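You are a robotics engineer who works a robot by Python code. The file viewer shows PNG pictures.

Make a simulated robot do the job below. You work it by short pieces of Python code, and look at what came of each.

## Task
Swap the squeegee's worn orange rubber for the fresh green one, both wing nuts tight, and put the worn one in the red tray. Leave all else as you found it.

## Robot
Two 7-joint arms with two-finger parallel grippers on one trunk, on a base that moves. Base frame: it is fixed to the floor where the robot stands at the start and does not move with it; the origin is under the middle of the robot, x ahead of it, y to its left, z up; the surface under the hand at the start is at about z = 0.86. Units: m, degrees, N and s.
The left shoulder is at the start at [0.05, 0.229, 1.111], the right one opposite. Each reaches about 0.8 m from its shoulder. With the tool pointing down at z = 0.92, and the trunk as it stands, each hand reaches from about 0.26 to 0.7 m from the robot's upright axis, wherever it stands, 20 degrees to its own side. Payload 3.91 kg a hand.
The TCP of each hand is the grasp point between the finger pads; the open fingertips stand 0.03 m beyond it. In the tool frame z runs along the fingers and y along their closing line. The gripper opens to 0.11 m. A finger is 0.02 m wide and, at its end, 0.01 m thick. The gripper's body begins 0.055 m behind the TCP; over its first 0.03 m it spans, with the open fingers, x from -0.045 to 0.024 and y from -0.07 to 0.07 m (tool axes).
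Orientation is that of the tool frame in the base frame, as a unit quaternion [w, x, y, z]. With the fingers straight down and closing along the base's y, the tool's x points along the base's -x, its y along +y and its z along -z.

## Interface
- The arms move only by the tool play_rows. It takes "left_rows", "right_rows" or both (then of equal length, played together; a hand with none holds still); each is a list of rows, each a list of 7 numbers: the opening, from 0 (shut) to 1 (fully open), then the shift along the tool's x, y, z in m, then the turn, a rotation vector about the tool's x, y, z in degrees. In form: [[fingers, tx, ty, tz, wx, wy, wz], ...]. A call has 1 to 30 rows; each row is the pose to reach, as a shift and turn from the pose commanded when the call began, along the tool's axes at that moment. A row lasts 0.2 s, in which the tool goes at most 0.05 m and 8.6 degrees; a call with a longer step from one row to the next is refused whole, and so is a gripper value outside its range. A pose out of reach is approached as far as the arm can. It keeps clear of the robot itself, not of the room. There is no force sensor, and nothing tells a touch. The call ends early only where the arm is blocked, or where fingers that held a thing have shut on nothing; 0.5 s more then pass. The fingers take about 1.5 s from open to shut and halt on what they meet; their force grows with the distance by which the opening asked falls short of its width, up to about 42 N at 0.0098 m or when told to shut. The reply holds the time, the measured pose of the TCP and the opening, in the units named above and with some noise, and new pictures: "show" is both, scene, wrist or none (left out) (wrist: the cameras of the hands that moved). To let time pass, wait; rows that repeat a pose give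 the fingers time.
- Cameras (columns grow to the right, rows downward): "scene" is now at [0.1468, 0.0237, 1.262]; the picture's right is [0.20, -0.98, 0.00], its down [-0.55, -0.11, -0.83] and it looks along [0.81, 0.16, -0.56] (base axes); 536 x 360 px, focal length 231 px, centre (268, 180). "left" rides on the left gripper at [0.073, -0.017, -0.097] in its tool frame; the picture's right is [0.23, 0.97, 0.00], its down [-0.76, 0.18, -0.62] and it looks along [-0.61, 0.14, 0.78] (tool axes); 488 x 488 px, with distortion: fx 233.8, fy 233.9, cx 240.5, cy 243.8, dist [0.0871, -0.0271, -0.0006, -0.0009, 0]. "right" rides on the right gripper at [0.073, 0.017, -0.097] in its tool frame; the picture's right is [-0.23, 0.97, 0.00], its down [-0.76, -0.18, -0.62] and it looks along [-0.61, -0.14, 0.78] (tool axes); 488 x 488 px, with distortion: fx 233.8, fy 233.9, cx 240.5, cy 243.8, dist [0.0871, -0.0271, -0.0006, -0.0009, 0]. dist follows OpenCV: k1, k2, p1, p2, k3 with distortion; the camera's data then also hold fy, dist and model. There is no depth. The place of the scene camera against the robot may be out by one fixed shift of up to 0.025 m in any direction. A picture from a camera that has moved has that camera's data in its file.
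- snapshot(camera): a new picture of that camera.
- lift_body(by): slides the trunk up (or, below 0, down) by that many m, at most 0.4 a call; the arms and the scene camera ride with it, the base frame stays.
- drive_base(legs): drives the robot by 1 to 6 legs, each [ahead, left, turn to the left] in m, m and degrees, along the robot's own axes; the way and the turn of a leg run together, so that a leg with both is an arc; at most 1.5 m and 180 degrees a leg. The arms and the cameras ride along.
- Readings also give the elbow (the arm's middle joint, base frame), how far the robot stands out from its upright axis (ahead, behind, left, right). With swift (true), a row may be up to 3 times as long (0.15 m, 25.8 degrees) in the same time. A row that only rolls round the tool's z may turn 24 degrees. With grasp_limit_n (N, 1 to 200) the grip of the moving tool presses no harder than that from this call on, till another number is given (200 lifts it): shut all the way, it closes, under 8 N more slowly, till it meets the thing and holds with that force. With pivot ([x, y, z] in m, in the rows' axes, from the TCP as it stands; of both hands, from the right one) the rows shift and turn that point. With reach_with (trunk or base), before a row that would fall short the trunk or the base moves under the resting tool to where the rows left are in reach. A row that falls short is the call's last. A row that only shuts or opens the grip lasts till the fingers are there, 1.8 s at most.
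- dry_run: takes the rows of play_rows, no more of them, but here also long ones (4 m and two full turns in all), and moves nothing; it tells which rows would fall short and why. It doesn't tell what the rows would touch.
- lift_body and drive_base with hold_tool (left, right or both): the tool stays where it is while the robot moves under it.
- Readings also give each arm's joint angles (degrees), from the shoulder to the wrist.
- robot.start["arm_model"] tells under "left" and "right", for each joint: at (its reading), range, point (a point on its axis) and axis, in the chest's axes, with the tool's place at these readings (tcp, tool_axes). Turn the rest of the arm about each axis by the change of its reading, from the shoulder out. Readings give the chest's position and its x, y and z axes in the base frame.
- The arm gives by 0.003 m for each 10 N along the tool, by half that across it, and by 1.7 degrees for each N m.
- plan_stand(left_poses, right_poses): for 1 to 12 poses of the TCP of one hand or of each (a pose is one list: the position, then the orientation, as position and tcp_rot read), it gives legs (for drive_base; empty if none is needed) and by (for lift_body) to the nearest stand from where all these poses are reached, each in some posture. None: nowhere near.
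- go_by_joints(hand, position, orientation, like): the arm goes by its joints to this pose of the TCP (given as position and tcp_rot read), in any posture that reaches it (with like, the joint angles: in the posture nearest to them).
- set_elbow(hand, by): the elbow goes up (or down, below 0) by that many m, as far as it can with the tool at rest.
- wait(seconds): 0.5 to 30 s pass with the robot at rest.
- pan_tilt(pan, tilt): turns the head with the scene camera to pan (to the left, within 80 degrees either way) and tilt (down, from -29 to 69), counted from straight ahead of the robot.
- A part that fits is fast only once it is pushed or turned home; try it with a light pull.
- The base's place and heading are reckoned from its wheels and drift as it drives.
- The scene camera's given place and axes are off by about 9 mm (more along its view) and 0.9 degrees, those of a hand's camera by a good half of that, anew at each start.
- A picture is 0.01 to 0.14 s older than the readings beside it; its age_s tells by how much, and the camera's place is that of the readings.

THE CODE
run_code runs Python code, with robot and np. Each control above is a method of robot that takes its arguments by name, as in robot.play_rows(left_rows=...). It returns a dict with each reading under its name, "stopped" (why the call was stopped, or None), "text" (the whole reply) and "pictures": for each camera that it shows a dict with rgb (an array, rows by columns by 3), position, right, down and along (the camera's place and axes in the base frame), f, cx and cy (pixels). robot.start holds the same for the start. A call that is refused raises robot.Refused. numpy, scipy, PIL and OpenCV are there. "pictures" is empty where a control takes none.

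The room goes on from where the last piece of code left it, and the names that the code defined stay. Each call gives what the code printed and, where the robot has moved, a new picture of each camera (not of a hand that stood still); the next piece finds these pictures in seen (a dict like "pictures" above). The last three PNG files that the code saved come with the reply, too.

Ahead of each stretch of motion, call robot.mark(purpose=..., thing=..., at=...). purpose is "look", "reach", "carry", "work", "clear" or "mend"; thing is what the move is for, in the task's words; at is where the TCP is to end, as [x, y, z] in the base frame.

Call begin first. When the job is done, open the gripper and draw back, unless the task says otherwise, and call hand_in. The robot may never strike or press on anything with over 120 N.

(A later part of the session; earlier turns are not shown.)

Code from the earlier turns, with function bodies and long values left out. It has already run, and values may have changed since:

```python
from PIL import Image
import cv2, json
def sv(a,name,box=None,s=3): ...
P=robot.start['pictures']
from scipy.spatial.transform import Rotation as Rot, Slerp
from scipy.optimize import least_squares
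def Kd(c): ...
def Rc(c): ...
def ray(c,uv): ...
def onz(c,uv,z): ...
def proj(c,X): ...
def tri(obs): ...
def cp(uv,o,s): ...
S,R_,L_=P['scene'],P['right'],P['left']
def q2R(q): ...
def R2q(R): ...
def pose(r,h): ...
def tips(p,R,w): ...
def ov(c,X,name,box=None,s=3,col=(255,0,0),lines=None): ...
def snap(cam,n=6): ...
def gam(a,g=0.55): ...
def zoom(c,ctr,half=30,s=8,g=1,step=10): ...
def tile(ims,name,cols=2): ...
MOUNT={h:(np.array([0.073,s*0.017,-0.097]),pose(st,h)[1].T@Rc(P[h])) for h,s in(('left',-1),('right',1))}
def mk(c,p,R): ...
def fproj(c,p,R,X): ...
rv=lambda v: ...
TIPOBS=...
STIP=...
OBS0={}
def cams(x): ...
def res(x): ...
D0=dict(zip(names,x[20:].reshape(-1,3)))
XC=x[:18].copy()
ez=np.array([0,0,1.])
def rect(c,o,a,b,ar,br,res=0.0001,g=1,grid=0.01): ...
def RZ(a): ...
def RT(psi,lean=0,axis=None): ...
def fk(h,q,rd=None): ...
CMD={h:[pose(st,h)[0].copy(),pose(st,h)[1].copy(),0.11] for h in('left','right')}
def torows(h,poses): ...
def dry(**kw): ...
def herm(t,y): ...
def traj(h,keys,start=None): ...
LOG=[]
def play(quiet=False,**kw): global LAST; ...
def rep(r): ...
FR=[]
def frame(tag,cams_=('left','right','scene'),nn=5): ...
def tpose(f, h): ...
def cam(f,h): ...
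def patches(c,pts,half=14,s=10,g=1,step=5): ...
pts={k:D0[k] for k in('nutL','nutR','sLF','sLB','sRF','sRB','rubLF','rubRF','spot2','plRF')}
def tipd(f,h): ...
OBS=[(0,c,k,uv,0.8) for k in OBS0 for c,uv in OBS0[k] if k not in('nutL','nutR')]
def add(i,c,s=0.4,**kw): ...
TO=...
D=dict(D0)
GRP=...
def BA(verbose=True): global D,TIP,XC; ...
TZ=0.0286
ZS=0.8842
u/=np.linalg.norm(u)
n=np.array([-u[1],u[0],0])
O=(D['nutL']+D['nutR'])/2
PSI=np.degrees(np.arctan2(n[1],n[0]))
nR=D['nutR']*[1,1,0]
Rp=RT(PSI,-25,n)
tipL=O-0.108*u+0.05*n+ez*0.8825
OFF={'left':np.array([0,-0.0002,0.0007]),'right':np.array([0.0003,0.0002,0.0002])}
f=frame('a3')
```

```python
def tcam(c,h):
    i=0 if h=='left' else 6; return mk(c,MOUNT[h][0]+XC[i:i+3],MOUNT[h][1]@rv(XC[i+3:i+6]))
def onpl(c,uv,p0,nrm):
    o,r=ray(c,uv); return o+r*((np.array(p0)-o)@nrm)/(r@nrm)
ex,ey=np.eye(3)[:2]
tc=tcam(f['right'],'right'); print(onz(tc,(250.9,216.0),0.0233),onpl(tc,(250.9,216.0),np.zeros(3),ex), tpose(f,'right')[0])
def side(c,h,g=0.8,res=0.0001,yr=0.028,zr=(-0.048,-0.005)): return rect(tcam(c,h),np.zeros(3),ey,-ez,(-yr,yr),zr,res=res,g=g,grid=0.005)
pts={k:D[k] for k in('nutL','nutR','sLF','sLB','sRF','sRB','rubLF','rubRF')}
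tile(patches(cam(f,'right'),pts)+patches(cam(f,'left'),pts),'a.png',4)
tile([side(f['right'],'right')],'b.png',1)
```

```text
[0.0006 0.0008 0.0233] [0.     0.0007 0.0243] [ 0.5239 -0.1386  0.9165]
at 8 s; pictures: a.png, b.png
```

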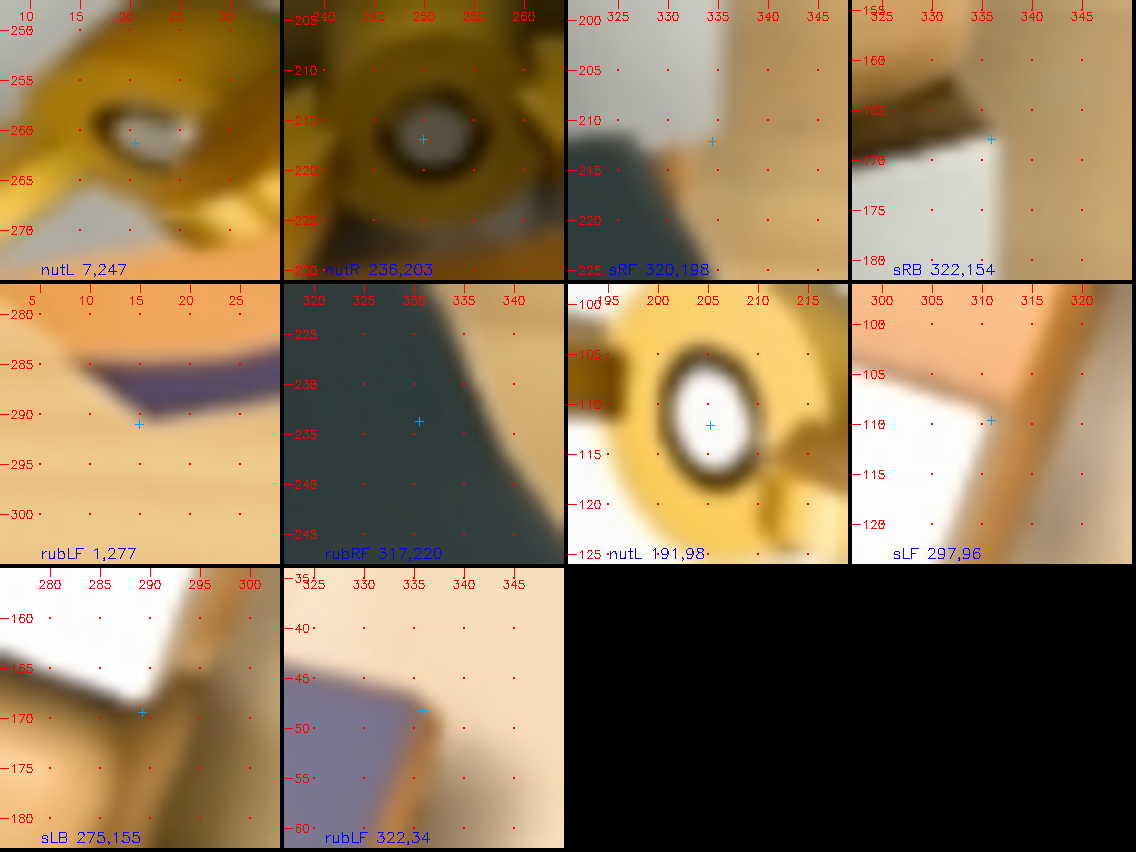

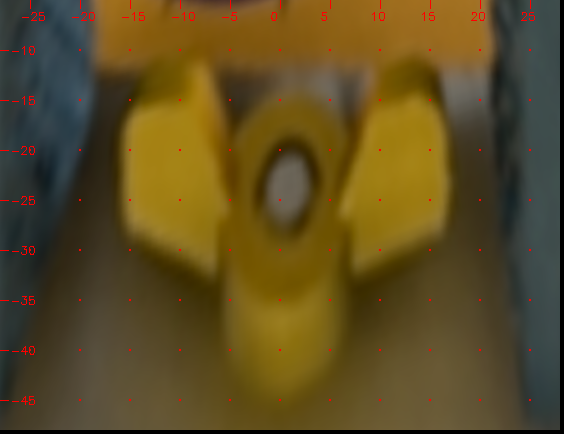

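```python
add(3,'right',nutL=(21.8,260.2),nutR=(250.9,216.4),sRF=(335.6,211.8),sRB=(337.0,167.3),rubLF=(16.0,290.7))
add(3,'left',nutL=(205.2,111.4),sLF=(311.0,108.8),sLB=(289.5,168.6))
AX={'right':CMD['right'][0]+CMD['right'][1]@np.array([0.0002,0.0006,0])}
def roll(h,a0,a1,w,steps):
    c=np.cumsum(steps)/np.sum(steps); return [(CMD[h][0].copy(),RT(a0+(a1-a0)*t),w) for t in c]
robot.mark(purpose='work',thing='right wing nut (unscrew)',at=[float(v) for v in AX['right']])
p=AX['right']
rows=[(p,RT(PSI-180),0.036),(p,RT(PSI-180),0.020)]+[(p,RT(PSI-180+a),0.020) for a in(4,11,22,38,58,80,102,124,146,166,177,180)]
r=play(right=rows); f=frame('u1')
tile([side(FR[3]['right'],'right'),side(f['right'],'right')],'b.png',2)
tile(patches(cam(f,'right'),pts)+patches(cam(f,'left'),pts),'a.png',4)
```

```text
l t 12.1 p [0.4937 0.0596 0.9153] err mm [-0.2 -0.5  6.9] deg [-0.17 -0.2  -0.23] w 0.0 q [72.0, 34.0, -70.9, 99.7, -101.1, 75.6, -95.5]
r t 12.1 p [ 0.5225 -0.1401  0.9165] err mm [-1.4 -0.7  1.1] deg [ 0.16 -0.2   0.13] w 0.0307 q [94.1, 30.2, -97.0, 83.6, -86.0, 85.2, -150.2]
at 12 s; pictures: scene, right, b.png, a.png
```

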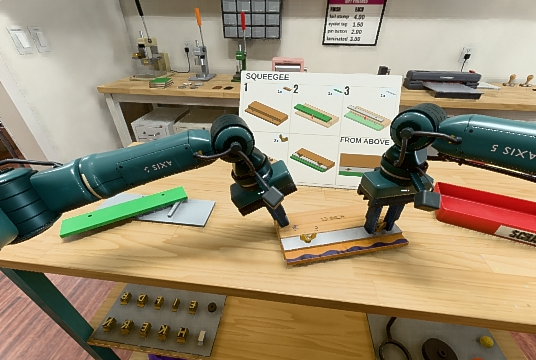

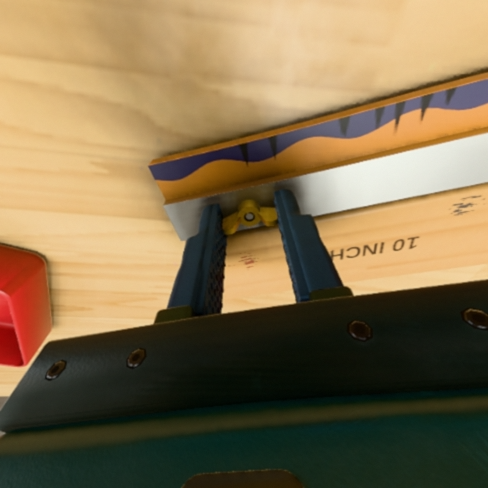

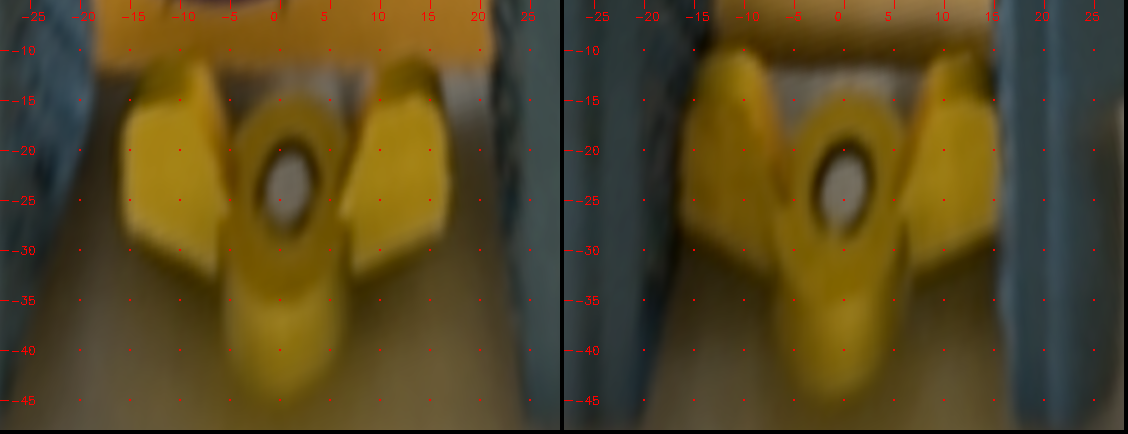

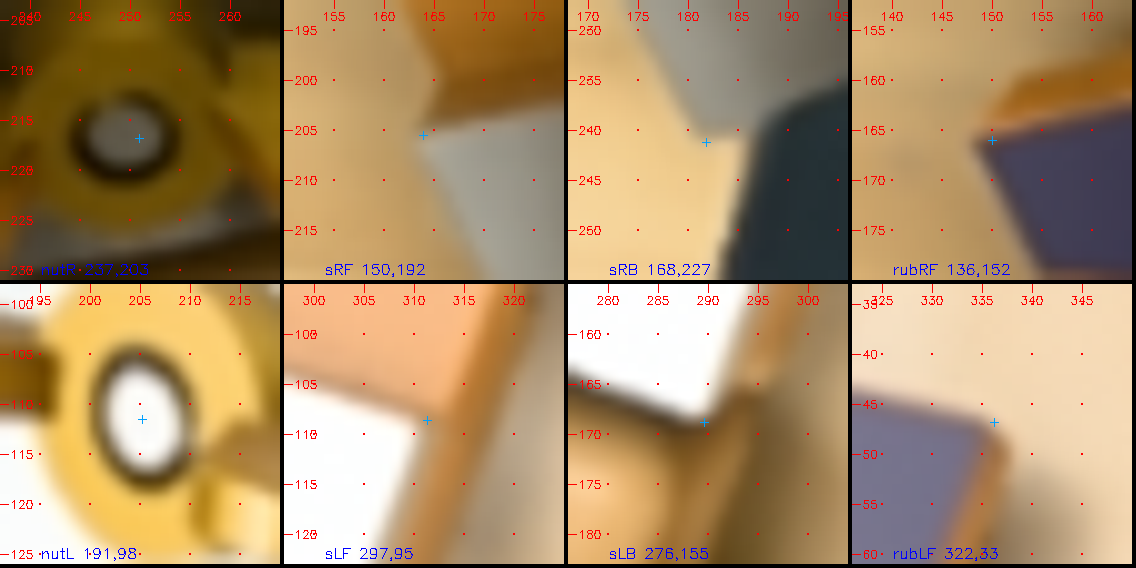

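```python
add(4,'right',sRF=(162.7,205.3),sRB=(181.0,240.8),rubRF=(147.8,166.1))
from scipy.ndimage import map_coordinates, gaussian_filter
def feat(rgb):
    g=np.log(np.asarray(rgb,float)+8); return np.stack([gaussian_filter(g[...,k],1.0)-gaussian_filter(g[...,k],4) for k in range(3)],-1)
def samp(F,uv): return np.stack([map_coordinates(F[...,k],[uv[:,1]-.5,uv[:,0]-.5],order=1,mode='nearest') for k in range(3)],-1)
def handmask(h,w):
    # True where the world is seen (not fingers or gripper body)
    m=np.ones((488,488),np.uint8); tc=tcam(P[h],h)
    for s in(-1,1):
        X=np.array([[a*0.014,s*(w/2+b),z] for a in(-1,1) for z,bs in((0.033,(-0.003,0.014)),(0.005,(-0.003,0.02)),(-0.04,(-0.003,0.024))) for b in bs])
        cv2.fillConvexPoly(m,cv2.convexHull(proj(tc,X).astype(np.int32)),0)
    cv2.fillPoly(m,[np.array([(0,320),(488,255),(488,488),(0,488)] if h=='right' else [(0,255),(488,305),(488,488),(0,488)],np.int32)],0)
    m[:6]=0;m[:,:6]=0;m[:,-6:]=0
    return m
def vis(c,m,X):
    uv=fproj(c,c['position'],Rc(c),X); Y=(X-c['position'])@Rc(c)
    ok=(Y[:,2]>0)&(np.hypot(Y[:,0],Y[:,1])<1.5*Y[:,2])&(uv>1).all(1)&(uv<486).all(1); ok[ok]=m[uv[ok,1].astype(int),uv[ok,0].astype(int)]>0; return ok
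def grid(o,a,b,ar,br,d):
    A,B=np.meshgrid(np.arange(*ar,d),np.arange(*br,d)); return o+A.reshape(-1,1)*a+B.reshape(-1,1)*b
def nutrise(f0,f1,h,stud):
    # hand's shift against the squeegee, and the nut's shift against the hand, between two pictures at the same roll
    c=cam(f0,h); p,R=np.array(c['position']),Rc(c); F0,F1=feat(f0[h]['rgb']),feat(f1[h]['rgb'])
    X=np.vstack([grid(O+ez*ZS,u,n,(-.128,.128),(-.016,.08),.001),grid(O+ez*(ZS-.0062),u,n,(-.128,.128),(-.038,-.018),.001)])
    X=X[vis(c,handmask(h,0.031)&handmask(h,0.041),X)&(np.abs((X-stud)@u)>0.03)]
    A=samp(F0,fproj(c,p,R,X)); fn=lambda d:(samp(F1,fproj(c,p+d*1e-3,R,X))-A).ravel()
    z0=(f1['cmd'][h][0]-f0['cmd'][h][0])*1000
    s=min([least_squares(fn,z0+[0.01,0.01,dz+.01],diff_step=None,loss='soft_l1',f_scale=0.05) for dz in(0,-2)],key=lambda s:s.cost); d=s.x
    tc=tcam(f0[h],h); Xn=grid(np.zeros(3),ey,ez,(-.013,.013),(.026,.036),.0004); Xn=Xn[np.abs(Xn[:,1])>0.004]
    A=samp(F0,proj(tc,Xn)).ravel(); best=max((np.corrcoef(A,samp(F1,fproj(tc,tc['position'],Rc(tc),Xn+[0,y*1e-3,z*1e-3])).ravel())[0,1],y,z) for y in np.arange(-1,1.1,.25) for z in np.arange(-5,5,.1))
    print('hand shift u,n,z %.2f %.2f %.2f | nut in hand y %.2f up %.2f (c %.2f) | nut rise %.2f'%(d@u,d@n,d[2],best[1],-best[2],best[0],d[2]-best[2]+1.6*(d@tpose(f0,h)[1][:,0])*-1))
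    return d,best
ANG=np.array([8,26,49,72,95,118,141,160,174,180.])
def stroke(h,a0,sgn,dz,wg=0.025,wo=0.040,endz=0,ang=ANG):
    # open, roll back half a turn to a0, grip, turn by sgn*ang
    p0=CMD[h][0]; p=AX[h]+ez*dz
    rows=[(p0,CMD[h][1],wo)]+[(p,RT(a0+sgn*(180-a)),wo) for a in ANG]+[(p,RT(a0),wg)]+[(p,RT(a0+sgn*a),wg) for a in ang]
    rows[-1]=(p+ez*endz,)+rows[-1][1:]
    return play(**{h:rows},quiet=True)
def rep1(r,h):
    p,R=pose(r,h); print(h[0],'t',r['time'],'err mm',np.round((p-CMD[h][0])*1000,1),'deg',np.round(np.degrees(Rot.from_matrix(R@CMD[h][1].T).as_rotvec()),2),'w',r[h+'_grip_width'],'q7',r[h+'_joint angles'][-1])
FU=FR[4]
for k in(2,3):
    r=stroke('right',PSI-180,1,0.0004*(k-1)); rep1(r,'right'); f=frame('u%d'%k,('right',)); nutrise(FU,f,'right',nR)
tile([side(g['right'],'right') for g in FR[3:]],'b.png',2)
```

```text
r t 17.7 err mm [0.1 0.3 1.2] deg [ 0.07 -0.34  0.13] w 0.031 q7 -150.1
hand shift u,n,z 0.04 0.45 0.72 | nut in hand y 0.00 up -1.30 (c 0.96) | nut rise 0.15
r t 23.9 err mm [-0.6 -1.3  1.1] deg [0.22 0.05 0.13] w 0.031 q7 -150.3
hand shift u,n,z -0.04 -0.39 0.84 | nut in hand y 0.00 up 0.70 (c 0.94) | nut rise 0.93
at 24 s; pictures: scene, b.png
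```

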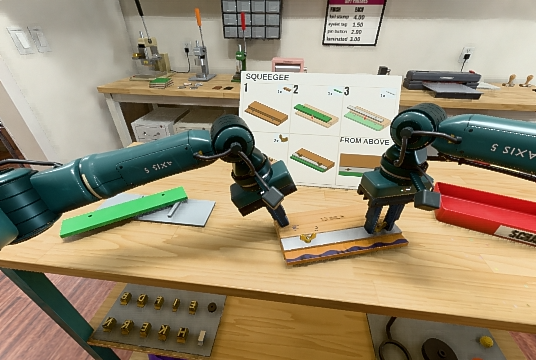

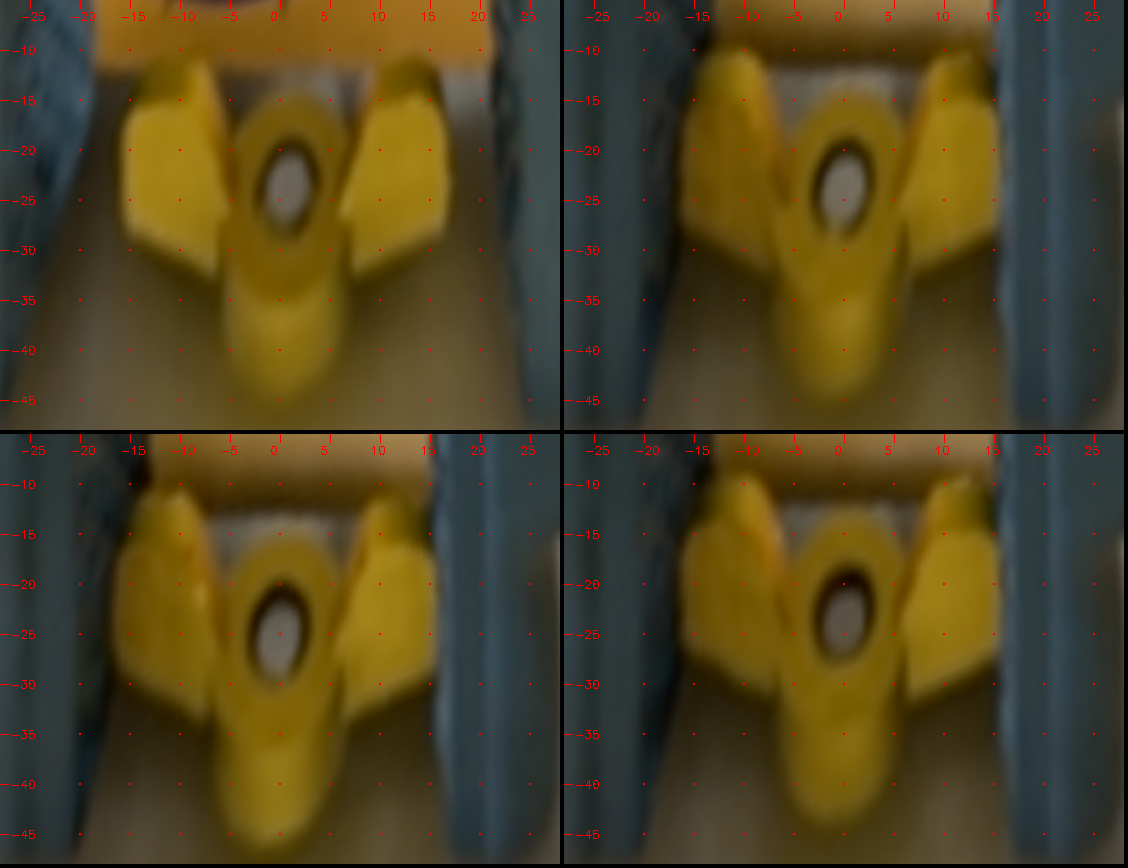

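```python
for k in range(4,8):
    dz=0.00045*(k-1)
    r=stroke('right',PSI-180,1,dz,endz=0.002); rep1(r,'right'); f=frame('u%d'%k,('right',)); d,b=nutrise(FU,f,'right',nR)
    print(k,'extra rise',d[2]-dz*1000)
    if d[2]-dz*1000>1.4: break
tile([side(g['right'],'right') for g in FR[-4:]],'b.png',2)
```

```text
r t 29.8 err mm [-1.  -0.5 -1.5] deg [0.11 0.02 0.13] w 0.031 q7 -150.3
hand shift u,n,z 0.15 -0.52 0.59 | nut in hand y 0.25 up 2.30 (c 0.94) | nut rise 2.06
4 extra rise -0.7615352886150166
r t 35.4 err mm [ 0.8 -0.6 -0.7] deg [0.   0.   0.02] w 0.031 q7 -150.1
hand shift u,n,z 0.31 0.20 1.69 | nut in hand y 0.00 up 0.80 (c 0.95) | nut rise 2.82
5 extra rise -0.1147593415829875
r t 41.0 err mm [-0.1 -0.6 -1.4] deg [0.09 0.14 0.13] w 0.031 q7 -150.5
hand shift u,n,z 0.10 -0.73 2.50 | nut in hand y 0.50 up 2.50 (c 0.91) | nut rise 3.84
6 extra rise 0.2489179333744822
r t 46.7 err mm [ 1.8 -0.4 -1.9] deg [ 0.05 -0.22 -0.1 ] w 0.031 q7 -150.1
hand shift u,n,z 0.40 0.96 2.56 | nut in hand y 0.00 up 0.00 (c 0.98) | nut rise 4.12
7 extra rise -0.13662568836477407
at 47 s; pictures: scene, b.png
```

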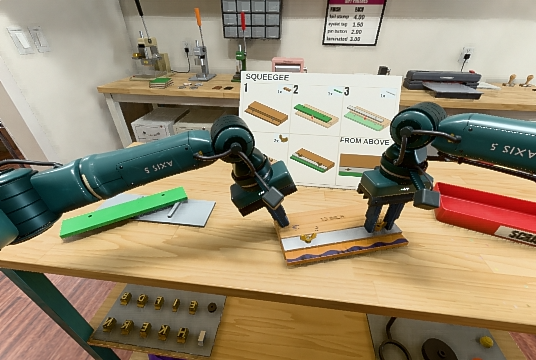

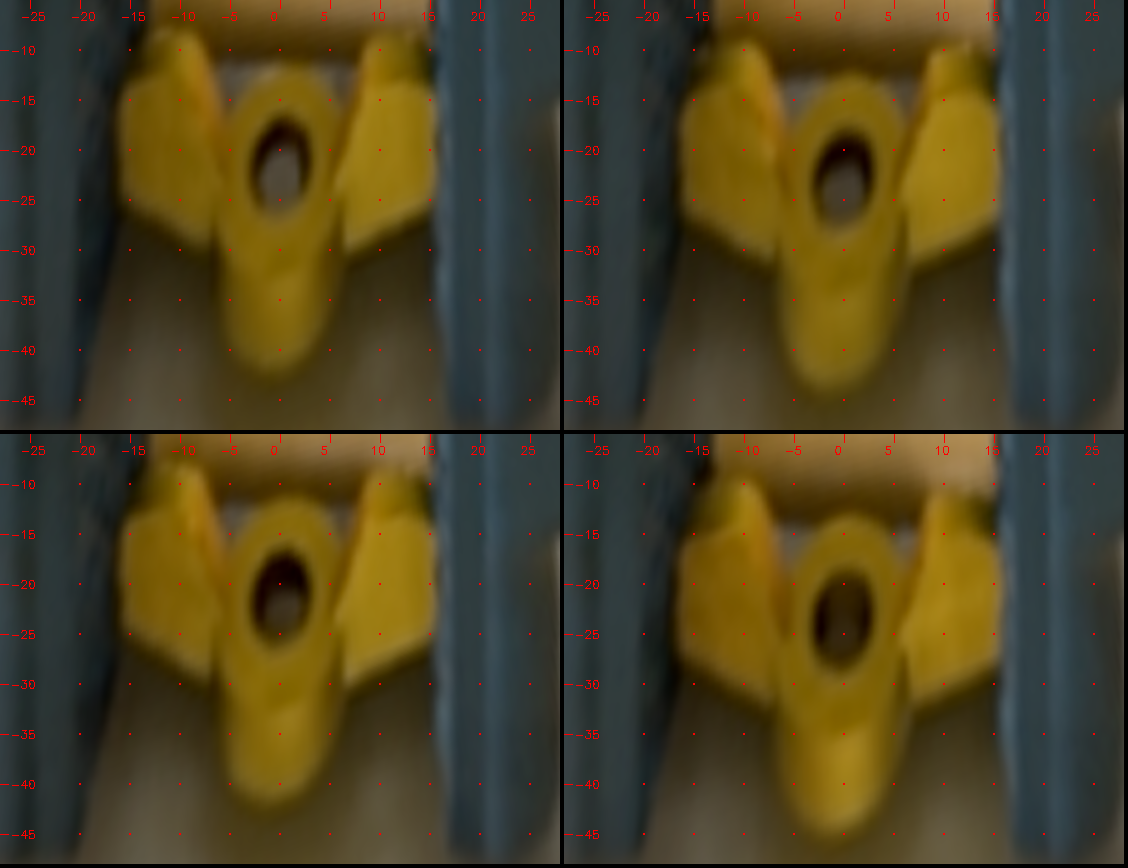

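```python
for k in range(8,12):
    dz=0.0027+0.0006*(k-7)
    r=stroke('right',PSI-180,1,dz,endz=0.002); rep1(r,'right'); f=frame('u%d'%k,('right',)); d,b=nutrise(FU,f,'right',nR)
    print(k,'extra rise',d[2]-dz*1000)
    if d[2]-dz*1000>0.9: break
tile([side(g['right'],'right') for g in FR[-4:]],'b.png',2)
```

```text
r t 52.6 err mm [-1.2 -1.  -1.7] deg [ 0.07 -0.34  0.13] w 0.031 q7 -150.2
hand shift u,n,z 0.18 -0.11 3.88 | nut in hand y 0.00 up 0.50 (c 0.95) | nut rise 4.23
8 extra rise 0.57903652130691
r t 58.6 err mm [ 0.4 -0.4 -0.2] deg [-0.02  0.11  0.13] w 0.031 q7 -150.4
hand shift u,n,z 0.09 -0.03 4.99 | nut in hand y -0.50 up 0.20 (c 0.90) | nut rise 5.18
9 extra rise 1.0855149542514542
at 59 s; pictures: scene, right, b.png
```

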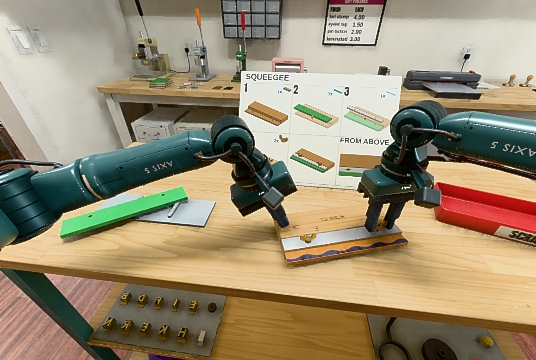

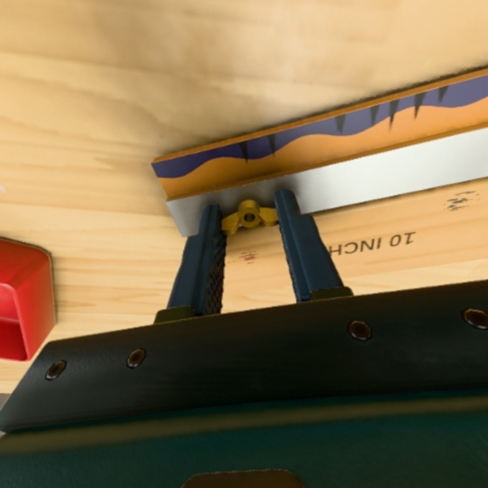

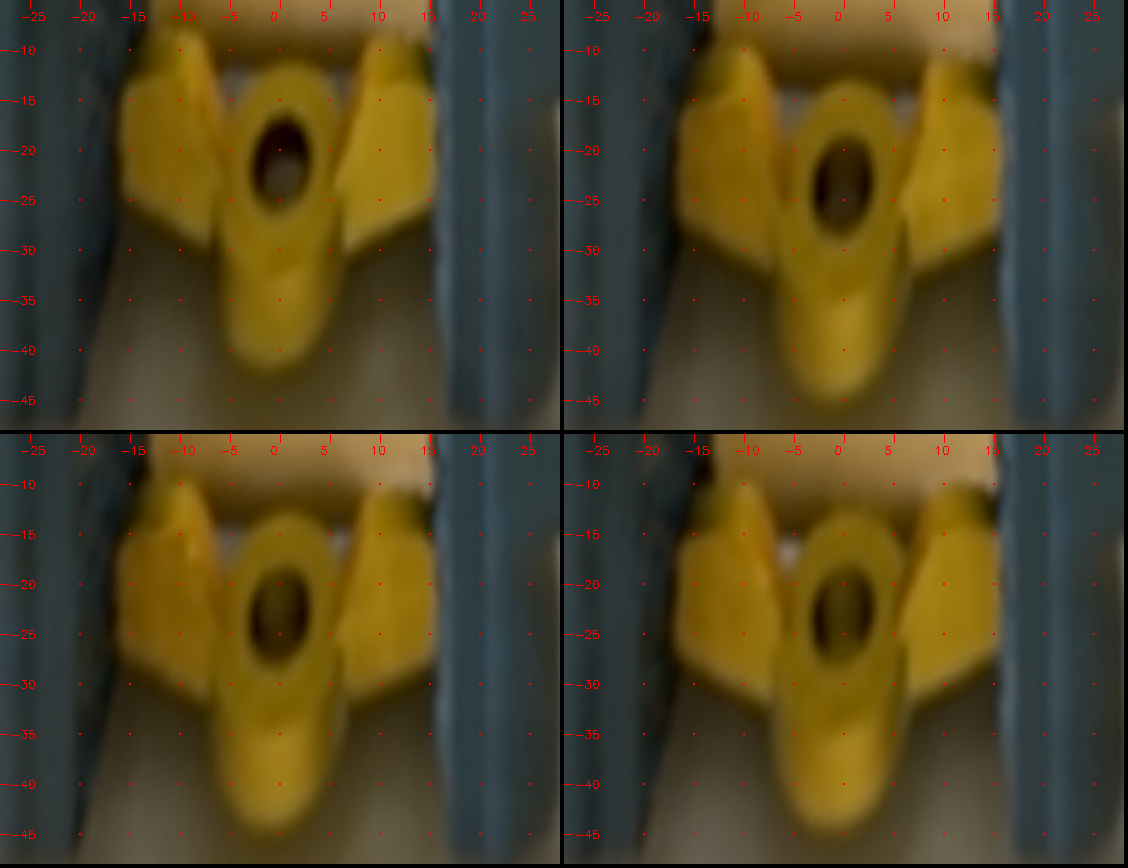

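```python
p,R,w=CMD['right']
r=play(right=[(p+ez*0.001,R,w),(p+ez*0.002,R,w)]); f=frame('u9b',('right',)); d,b=nutrise(FU,f,'right',nR)
tile([side(g['right'],'right') for g in FR[-2:]],'b.png',2)
```

```text
l t 59.3 p [0.4941 0.0592 0.9153] err mm [ 0.2 -0.9  6.9] deg [-0.28 -0.34 -0.18] w 0.0 q [71.8, 34.0, -71.0, 99.7, -101.3, 75.4, -95.6]
r t 59.3 p [ 0.5252 -0.1401  0.923 ] err mm [ 1.3 -0.7 -0.3] deg [0.   0.   0.13] w 0.031 q [94.4, 29.7, -96.6, 82.8, -85.6, 86.2, -150.3]
hand shift u,n,z -0.24 0.38 7.22 | nut in hand y -0.50 up 0.40 (c 0.83) | nut rise 8.28
at 59 s; pictures: scene, b.png
```

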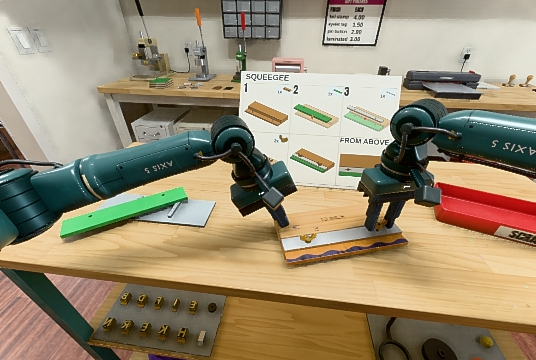

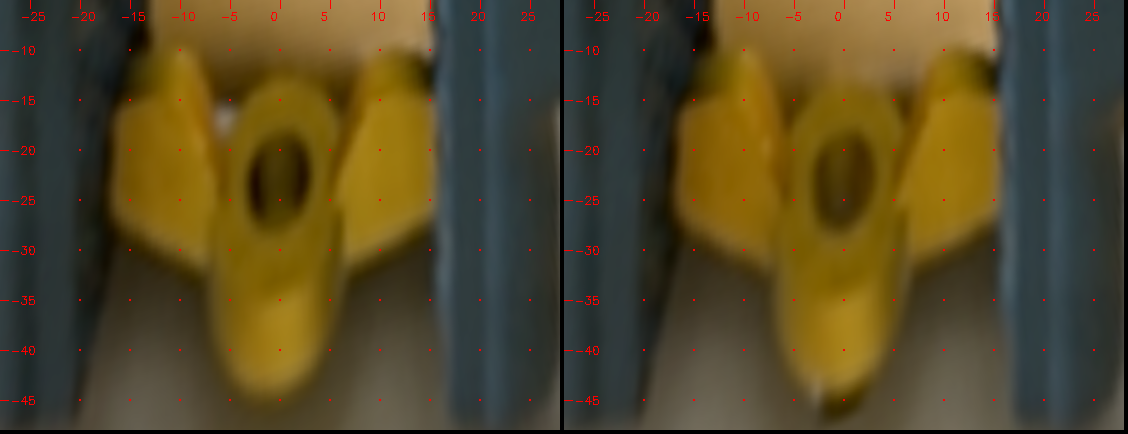

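```python
BA(False)
for k in('nutL','nutR','sLF','sLB','sRF','sRB','rubLF','rubRF','spot2'): print(k,D[k])
def sweep(fa,ha,fb,hb,X,zs):
    ca,cb=cam(fa,ha),cam(fb,hb); Fa,Fb=feat(ca['rgb']),feat(cb['rgb']); Xm=X+ez*np.mean(zs)
    ok=vis(ca,handmask(ha,fa['rd'][ha+'_grip_width']),Xm)&vis(cb,handmask(hb,fb['rd'][hb+'_grip_width']),Xm); X=X[ok]
    cs=[np.corrcoef(samp(Fa,proj(ca,X+ez*z)).ravel(),samp(Fb,proj(cb,X+ez*z)).ravel())[0,1] for z in zs]
    return len(X),zs[int(np.argmax(cs))],max(cs)
Xt=grid(O,u,n,(.15,.22),(-.05,.08),.001); zs=np.arange(.855,.868,.00025)
for a,b in((2,4),(3,4),(1,4),(1,2),(0,2)): print(a,b,sweep(FR[a],'right',FR[b],'right',Xt,zs))
Xh=grid(O,u,n,(-.1,.11),(.025,.075),.001); zs=np.arange(.878,.89,.00025)
for a,b in((2,4),(3,4),(1,4),(1,2)): print('handle',a,b,sweep(FR[a],'right',FR[b],'right',Xh,zs))
print(sweep(FR[2],'right',FR[2],'left',Xh,zs))
```

```text
cost 23.019269485492245 
 [[ 0.0044 -0.0023 -0.0014 -0.0033 -0.0067  0.0048]
 [-0.0012 -0.0056  0.0055 -0.0026 -0.0023  0.0019]
 [ 0.0045 -0.0089 -0.026  -0.0086 -0.0007 -0.0113]] [0.0094 0.0288 0.0005] 
sd [0.6659 0.5368 1.3056 4.0147 3.1253 2.2571 0.5184 0.3143 1.3879 2.709  2.0774 1.6486 1.5359 1.7358 2.1261 4.4908 3.1014 1.9791 0.1148 1.2135 0.1732]
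nutL [ 0.4657 -0.0014  0.8922]
nutR [ 0.5238 -0.1391  0.8922]
sLF [0.4332 0.0391 0.8836]
sLB [0.4591 0.0502 0.8836]
sRF [ 0.5303 -0.1904  0.8837]
sRB [ 0.5559 -0.1796  0.8836]
rubLF [0.4131 0.0305 0.8773]
rubRF [ 0.5106 -0.199   0.8773]
spot2 [ 0.555  -0.3017  0.8594]
2 4 (7231, np.float64(0.8607499999999993), np.float64(0.8627249876401559))
3 4 (5921, np.float64(0.8604999999999994), np.float64(0.8740724854711543))
1 4 (4864, np.float64(0.8612499999999993), np.float64(0.8950786152256508))
1 2 (4824, np.float64(0.8599999999999994), np.float64(0.8617551979799198))
0 2 (7927, np.float64(0.8599999999999994), np.float64(0.6033177852442576))
handle 2 4 (4591, np.float64(0.8844999999999993), np.float64(0.770105987372116))
handle 3 4 (3898, np.float64(0.8849999999999992), np.float64(0.6736897404184284))
handle 1 4 (1676, np.float64(0.8844999999999993), np.float64(0.862584768930224))
handle 1 2 (4880, np.float64(0.8847499999999993), np.float64(0.9228925014761091))
(9225, np.float64(0.8844999999999993), np.float64(0.7385081275869706))
at 59 s; pictures: none, as the robot has not moved
```

```python
TZ=0.0288; ZS=0.8837; ZT=0.8607; ZR=0.8775; ZH=0.8846
nR=D['nutR']*[1,1,0]; nL=D['nutL']*[1,1,0]; O=(nR+nL)/2
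def E(h,i0,i1=None): 
    e=np.array([pose(r,h)[0]-c[h][0] for c,r in LOG[i0:i1]]); return e.mean(0)*1000
print('right mean err',E('right',0),'left',E('left',0,2))
OFF={'left':np.array([-0.0001,-0.0004,0.0006]),'right':np.array([0.0001,-0.0002,0.0002])}
def L3(v): return [float(a) for a in v]
parkR=O+0.178*u+0.035*n; parkL=O-0.180*u+0.035*n
p,R,w=CMD['right']; pl,Rl,_=CMD['left']
robot.mark(purpose='carry',thing='right wing nut',at=L3(parkR+ez*0.8924))
rr=traj('right',[(3,p+ez*0.016,R,w),(6,(p+parkR)/2*[1,1,0]+ez*0.945,R,w),(9,parkR+ez*0.912,R,w),(13,parkR+ez*0.8924,R,w)])
AX['left']=nL+ez*0.9156-OFF['left']
ll=traj('left',[(2,pl,Rl,0.0),(5,pl+ez*0.028,RT(PSI,-18,n),0.02),(9,AX['left']+ez*0.032,RT(PSI),0.044),(13,AX['left'],RT(PSI),0.044)])
r=play(right=rr,left=ll); f=frame('parkR')
tile([side(f['right'],'right'),side(f['left'],'left')],'b.png',2)
```

```text
right mean err [ 0.0989 -0.4693 -0.2   ] left [-0.49   -1.0092  1.0085]
l t 63.0 p [ 0.4654 -0.0021  0.9151] err mm [-0.4 -1.1  0.1] deg [ 0.14 -0.09  0.13] w 0.0443 q [81.9, 12.3, -80.6, 85.5, -98.6, 96.9, -85.0]
r t 63.0 p [ 0.595  -0.2203  0.8928] err mm [-1.4  0.3  0.4] deg [-0.25  0.07  0.02] w 0.031 q [90.1, 28.6, -96.4, 60.5, -86.8, 84.6, -171.4]
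at 63 s; pictures: scene, right, left, b.png
```

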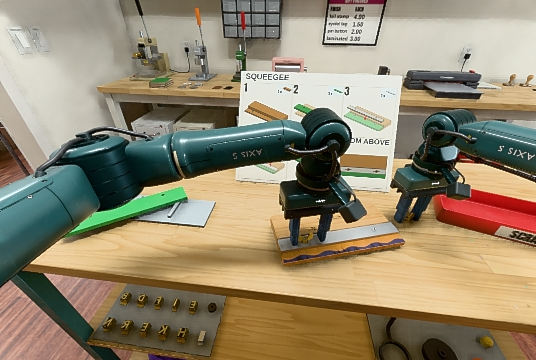

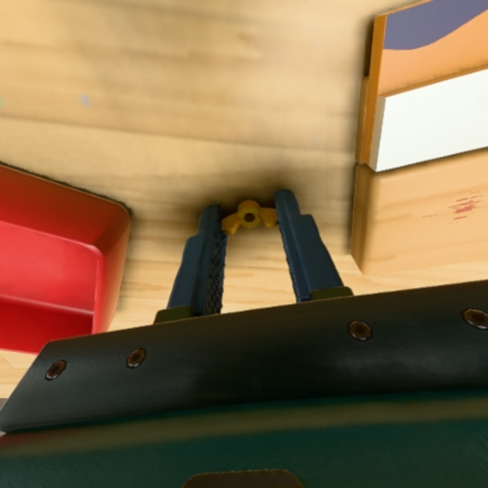

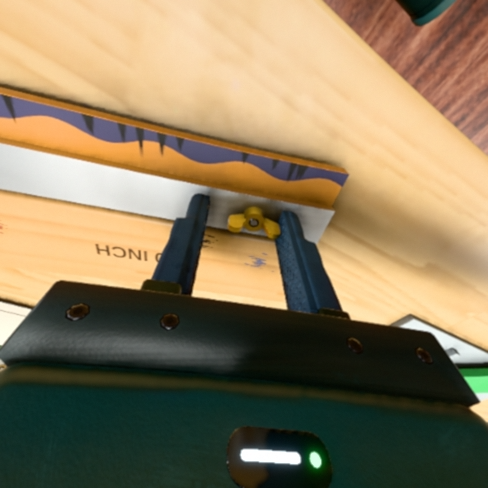

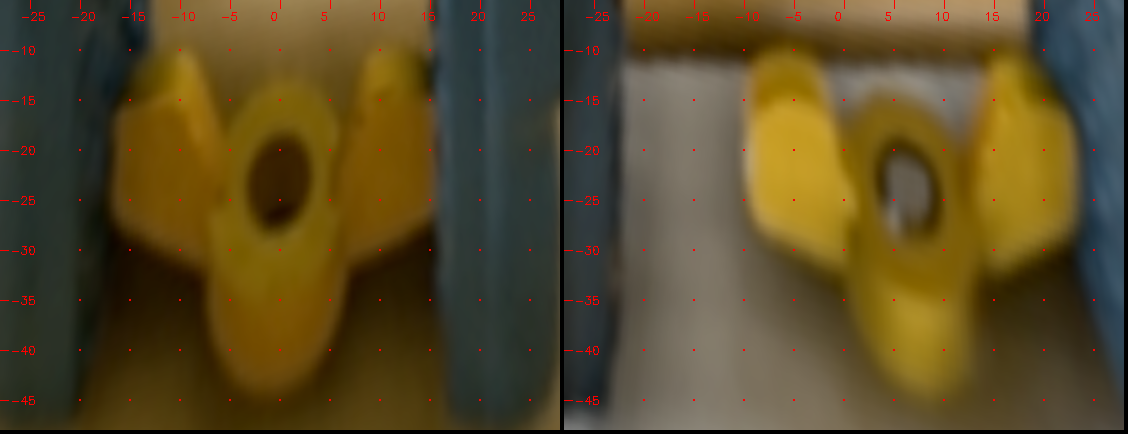

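```python
O0,u0,n0,PSI0=O.copy(),u.copy(),n.copy(),PSI
def sq(par):
    R=RZ(par[2]); return O0+(par[0]*u0+par[1]*n0)*1e-3,R@u0,R@n0
def W(Lc,par):
    o,a,b=sq(par); Lc=np.atleast_2d(Lc); return o+Lc[:,:1]*a+Lc[:,1:2]*b+Lc[:,2:]*ez
LOC={k:np.array([(D[k]-O0)@u0,(D[k]-O0)@n0,D[k][2]]) for k in('nutL','nutR','sLF','sLB','sRF','sRB','rubLF','rubRF')}
print(LOC)
PAR=np.array([-6.5,0,0])
pts={k:W(v,PAR)[0] for k,v in LOC.items()}
tile(patches(cam(f,'right'),pts)+patches(cam(f,'left'),pts),'a.png',4)
o_,a_,b_=sq(PAR)
Image.fromarray(rect(cam(f,'right'),o_+0.125*a_,b_,ez,(-0.045,0.095),(0.85,0.90),grid=0.005)).save('b.png')
sv(f['scene']['rgb'],'c.png',(260,180,440,280),7)
```

```text
{'nutL': array([-0.0747,  0.0001,  0.8922]), 'nutR': array([ 0.0747, -0.0001,  0.8922]), 'sLF': array([-0.1247, -0.0141,  0.8836]), 'sLB': array([-0.1248,  0.0141,  0.8836]), 'sRF': array([ 0.1245, -0.0141,  0.8837]), 'sRB': array([0.1245, 0.0137, 0.8836]), 'rubLF': array([-0.1247, -0.0359,  0.8773]), 'rubRF': array([ 0.1247, -0.0356,  0.8773])}
at 63 s; pictures: a.png, b.png, c.png
```

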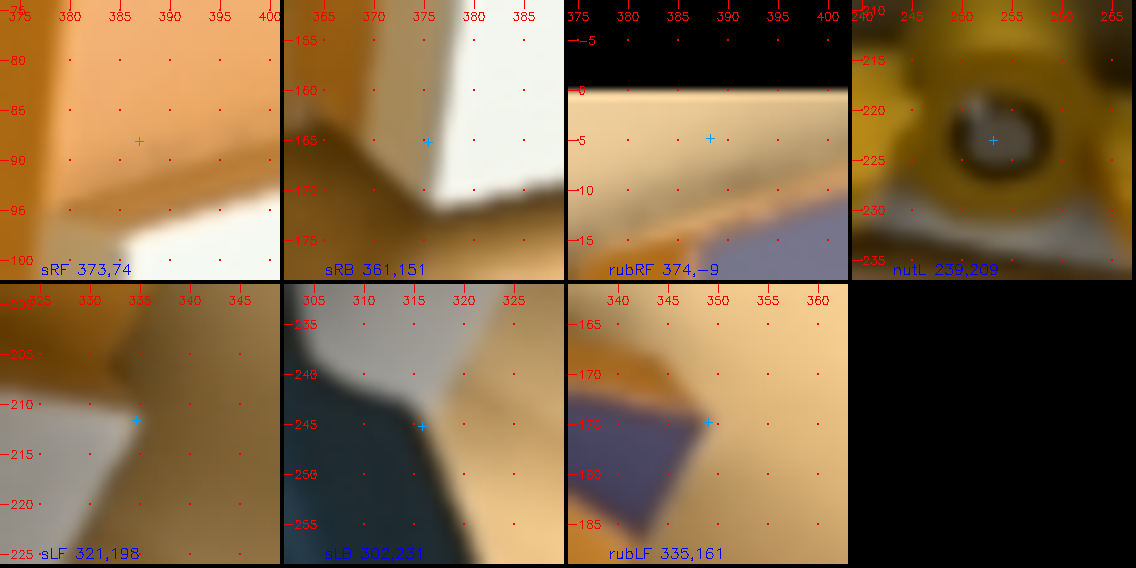

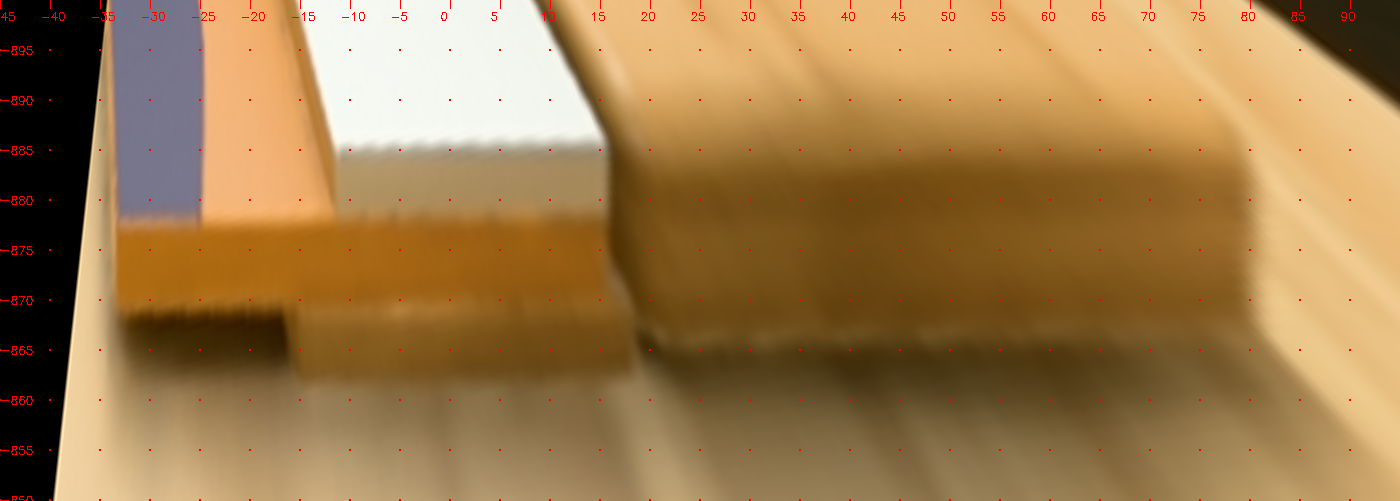

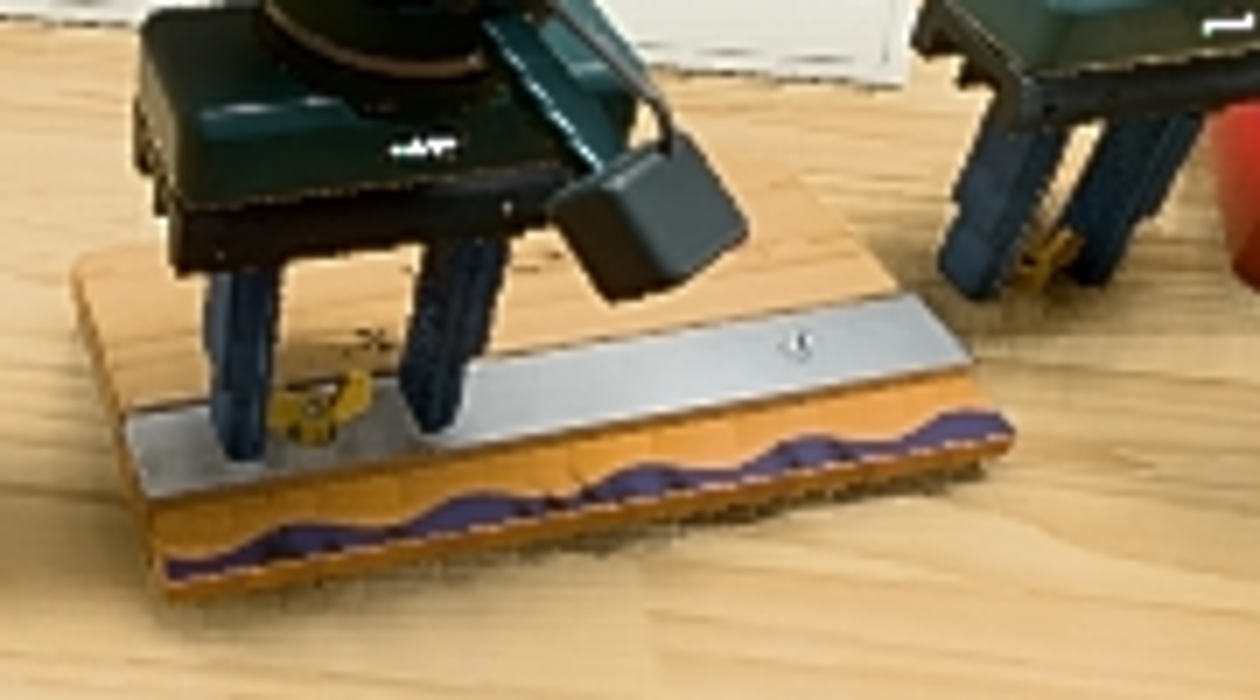

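```python
def fitpar(obs,p0):
    s=least_squares(lambda q:np.ravel([proj(c,W(LOC[k],q))[0]-uv for c,k,uv in obs]),p0+1e-3,diff_step=1e-4,x_scale=1.0,jac='3-point'); print(s.x,np.round(s.fun,1)); return s.x
cr,cl=cam(f,'right'),cam(f,'left')
PAR=fitpar([(cr,'sRF',(385.4,98.2)),(cr,'sRB',(375.6,171.3)),(cr,'rubRF',(386.3,15.3)),(cl,'nutL',(253.9,222.7)),(cl,'sLF',(335.3,211.3)),(cl,'rubLF',(349.2,174.5))],np.array([-6.5,1,0.5]))
O,u,n=sq(PAR); PSI=PSI0+PAR[2]; nL=W(LOC['nutL'],PAR)[0]*[1,1,0]; nR=W(LOC['nutR'],PAR)[0]*[1,1,0]
dl=onz(tcam(f['left'],'left'),(253.9,222.7),tpose(f,'left')[0][2]-0.8922); print(dl, CMD['left'][0]+CMD['left'][1]@(dl*[1,1,0]), nL-OFF['left'])
RpR=RT(PSI,25,n); tipR=O+0.106*u+0.05*n+ez*0.8835
dry(right=[(CMD['right'][0]+ez*0.05,CMD['right'][1],0.04),(tipR-TZ*RpR[:,2]+ez*0.02,RpR,0),(tipR-TZ*RpR[:,2],RpR,0)])
print(tpose(f,'right')[0])
```

```text
[-6.7148  1.1058  0.7011] [ 0.5 -1.4  0.  -0.4 -0.1  1.2 -0.5  0.6 -0.3 -0.2 -0.1 -0.4]
[0.0004 0.0063 0.0233] [0.463  0.0046 0.915 ] [ 0.4634  0.0052 -0.0006]
right hand would fall short: row 2, 3 (row 2: joint 7 at its end (1 is at the shoulder); short by 0.049 m and 16.0 degrees; another posture of the arm reaches the last pose; with reach_with the robot looks for a place from which the rows are in reach)
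[ 0.5959 -0.2197  0.8939]
at 63 s; pictures: scene
```

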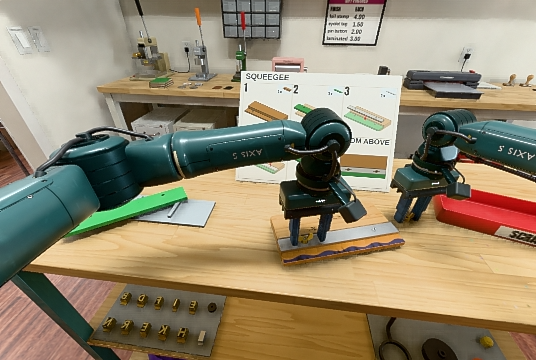

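```python
cs=cam(FR[0],'scene')
bl,br=onz(cs,(235,180),ZT),onz(cs,(389.5,192),ZT); print(bl,br,np.linalg.norm(bl-br)); e=(br-bl)/np.linalg.norm(br-bl)
print(onpl(cs,(241.5,71),bl,e),onpl(cs,(402,75.5),br,e))
RpR=RT(PSI-90,25,n); tipR=O+0.106*u+0.048*n+ez*0.8835
Rb=RT(PSI-180,28,n)
dry(right=[(CMD['right'][0]+ez*0.05,CMD['right'][1],0.04),(tipR-TZ*RpR[:,2]+ez*0.02,RpR,0),(tipR-TZ*RpR[:,2],RpR,0),(tipR-TZ*RpR[:,2]+ez*0.02,RpR,0),(O+0.125*u-0.008*n+ez*0.905,Rb,0.035)])
```

```text
[0.6661 0.2158 0.8607] [ 0.7021 -0.2071  0.8607] 0.42443794689662667
[0.82   0.2288 1.122 ] [ 0.857  -0.194   1.1233]
every row is in reach
at 63 s; pictures: scene
```

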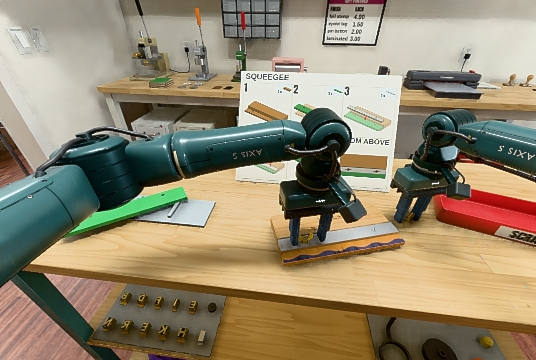

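```python
p,R,w=CMD['right']; PARKR=[p.copy(),R.copy()]
pt=tipR-TZ*RpR[:,2]
AX['left']=np.array([0.4631,0.0048,0.9150])
robot.mark(purpose='reach',thing='squeegee handle to steady it, and left wing nut',at=L3(pt))
rr=[(p,R,0.042)]+traj('right',[(4,p+ez*0.034,RT(PSI0-6),0.042),(16,pt+ez*0.018,RpR,0.0),(20,pt,RpR,0.0)],start=(p,R,0.042))
ll=[tuple(CMD['left'])]+traj('left',[(4,AX['left'],RT(PSI),0.044),(20,AX['left'],RT(PSI),0.044)])
def chk(h,rows):
    A=[tuple(CMD[h])]+rows
    return max(np.linalg.norm(a[0]-b[0]) for a,b in zip(A,A[1:])),max(np.degrees(Rot.from_matrix(a[1].T@b[1]).magnitude()) for a,b in zip(A,A[1:]))
N=16
while chk('right',rr)[1]>8.5:
    N+=1; rr=[(p,R,0.042)]+traj('right',[(4,p+ez*0.034,RT(PSI0-6),0.042),(N,pt+ez*0.018,RpR,0.0),(N+4,pt,RpR,0.0)],start=(p,R,0.042)); ll.append(ll[-1])
print(N)
r=play(right=rr,left=ll); f=frame('pressR')
tile([side(f['left'],'left')],'b.png',1)
```

```text
19
l t 68.9 p [0.4627 0.0046 0.9145] err mm [-0.4 -0.2 -0.5] deg [ 0.02 -0.11 -0.1 ] w 0.0442 q [81.5, 13.6, -80.3, 87.2, -98.8, 97.0, -84.1]
r t 68.9 p [ 0.5848 -0.153   0.9152] err mm [ 0.3 -0.3  5.6] deg [ 0.18 -0.27 -0.05] w 0.0002 q [87.7, 24.8, -90.6, 50.8, -65.6, 86.5, -89.0]
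at 69 s; pictures: scene, right, left, b.png
```

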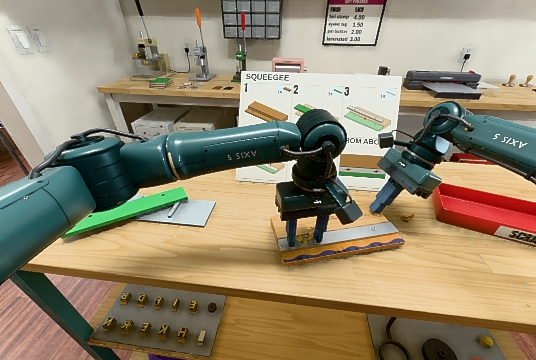

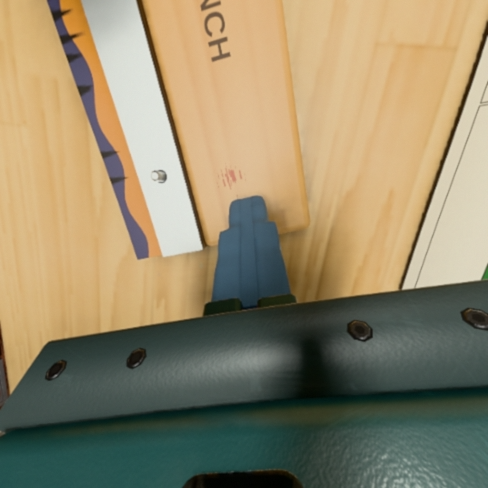

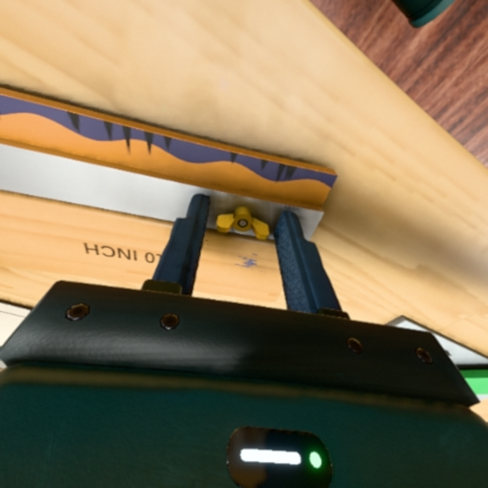

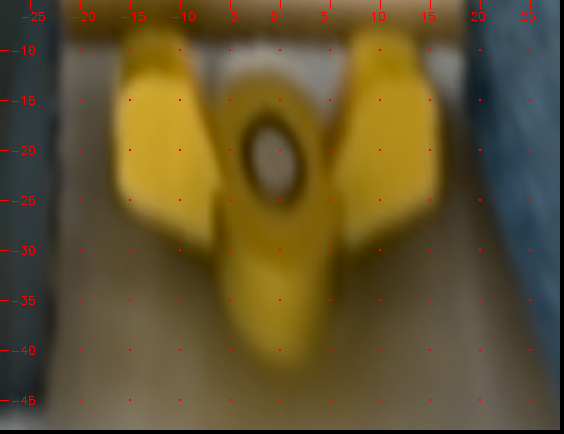

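```python
AX['left']=AX['left']+CMD['left'][1]@np.array([-0.0006,-0.0004,0])
p=AX['left']
rows=[(p,RT(PSI),0.036),(p,RT(PSI),0.020)]+[(p,RT(PSI+a),0.020) for a in(4,11,22,38,58,80,102,124,146,166,177,180)]
d=dry(left=rows)
if 'every row' in d['text']:
    robot.mark(purpose='work',thing='left wing nut (unscrew)',at=L3(p))
    r=play(left=rows); f=frame('l1'); FL=f
    tile([side(f['left'],'left'),zoom(f['right'],(160,177),20,10),zoom(f['scene'],(408,216),16,12)],'b.png',3)
```

```text
every row is in reach
l t 72.5 p [0.4624 0.0041 0.9142] err mm [-1.4 -0.6 -0.8] deg [-0.05  0.22 -0.21] w 0.031 q [79.1, 12.8, -77.0, 86.4, -101.1, 99.8, 94.9]
r t 72.5 p [ 0.5849 -0.1531  0.9152] err mm [ 0.4 -0.4  5.6] deg [ 0.02 -0.3  -0.04] w 0.0002 q [87.7, 24.8, -90.6, 50.8, -65.6, 86.5, -89.0]
at 72 s; pictures: scene, left, b.png
```

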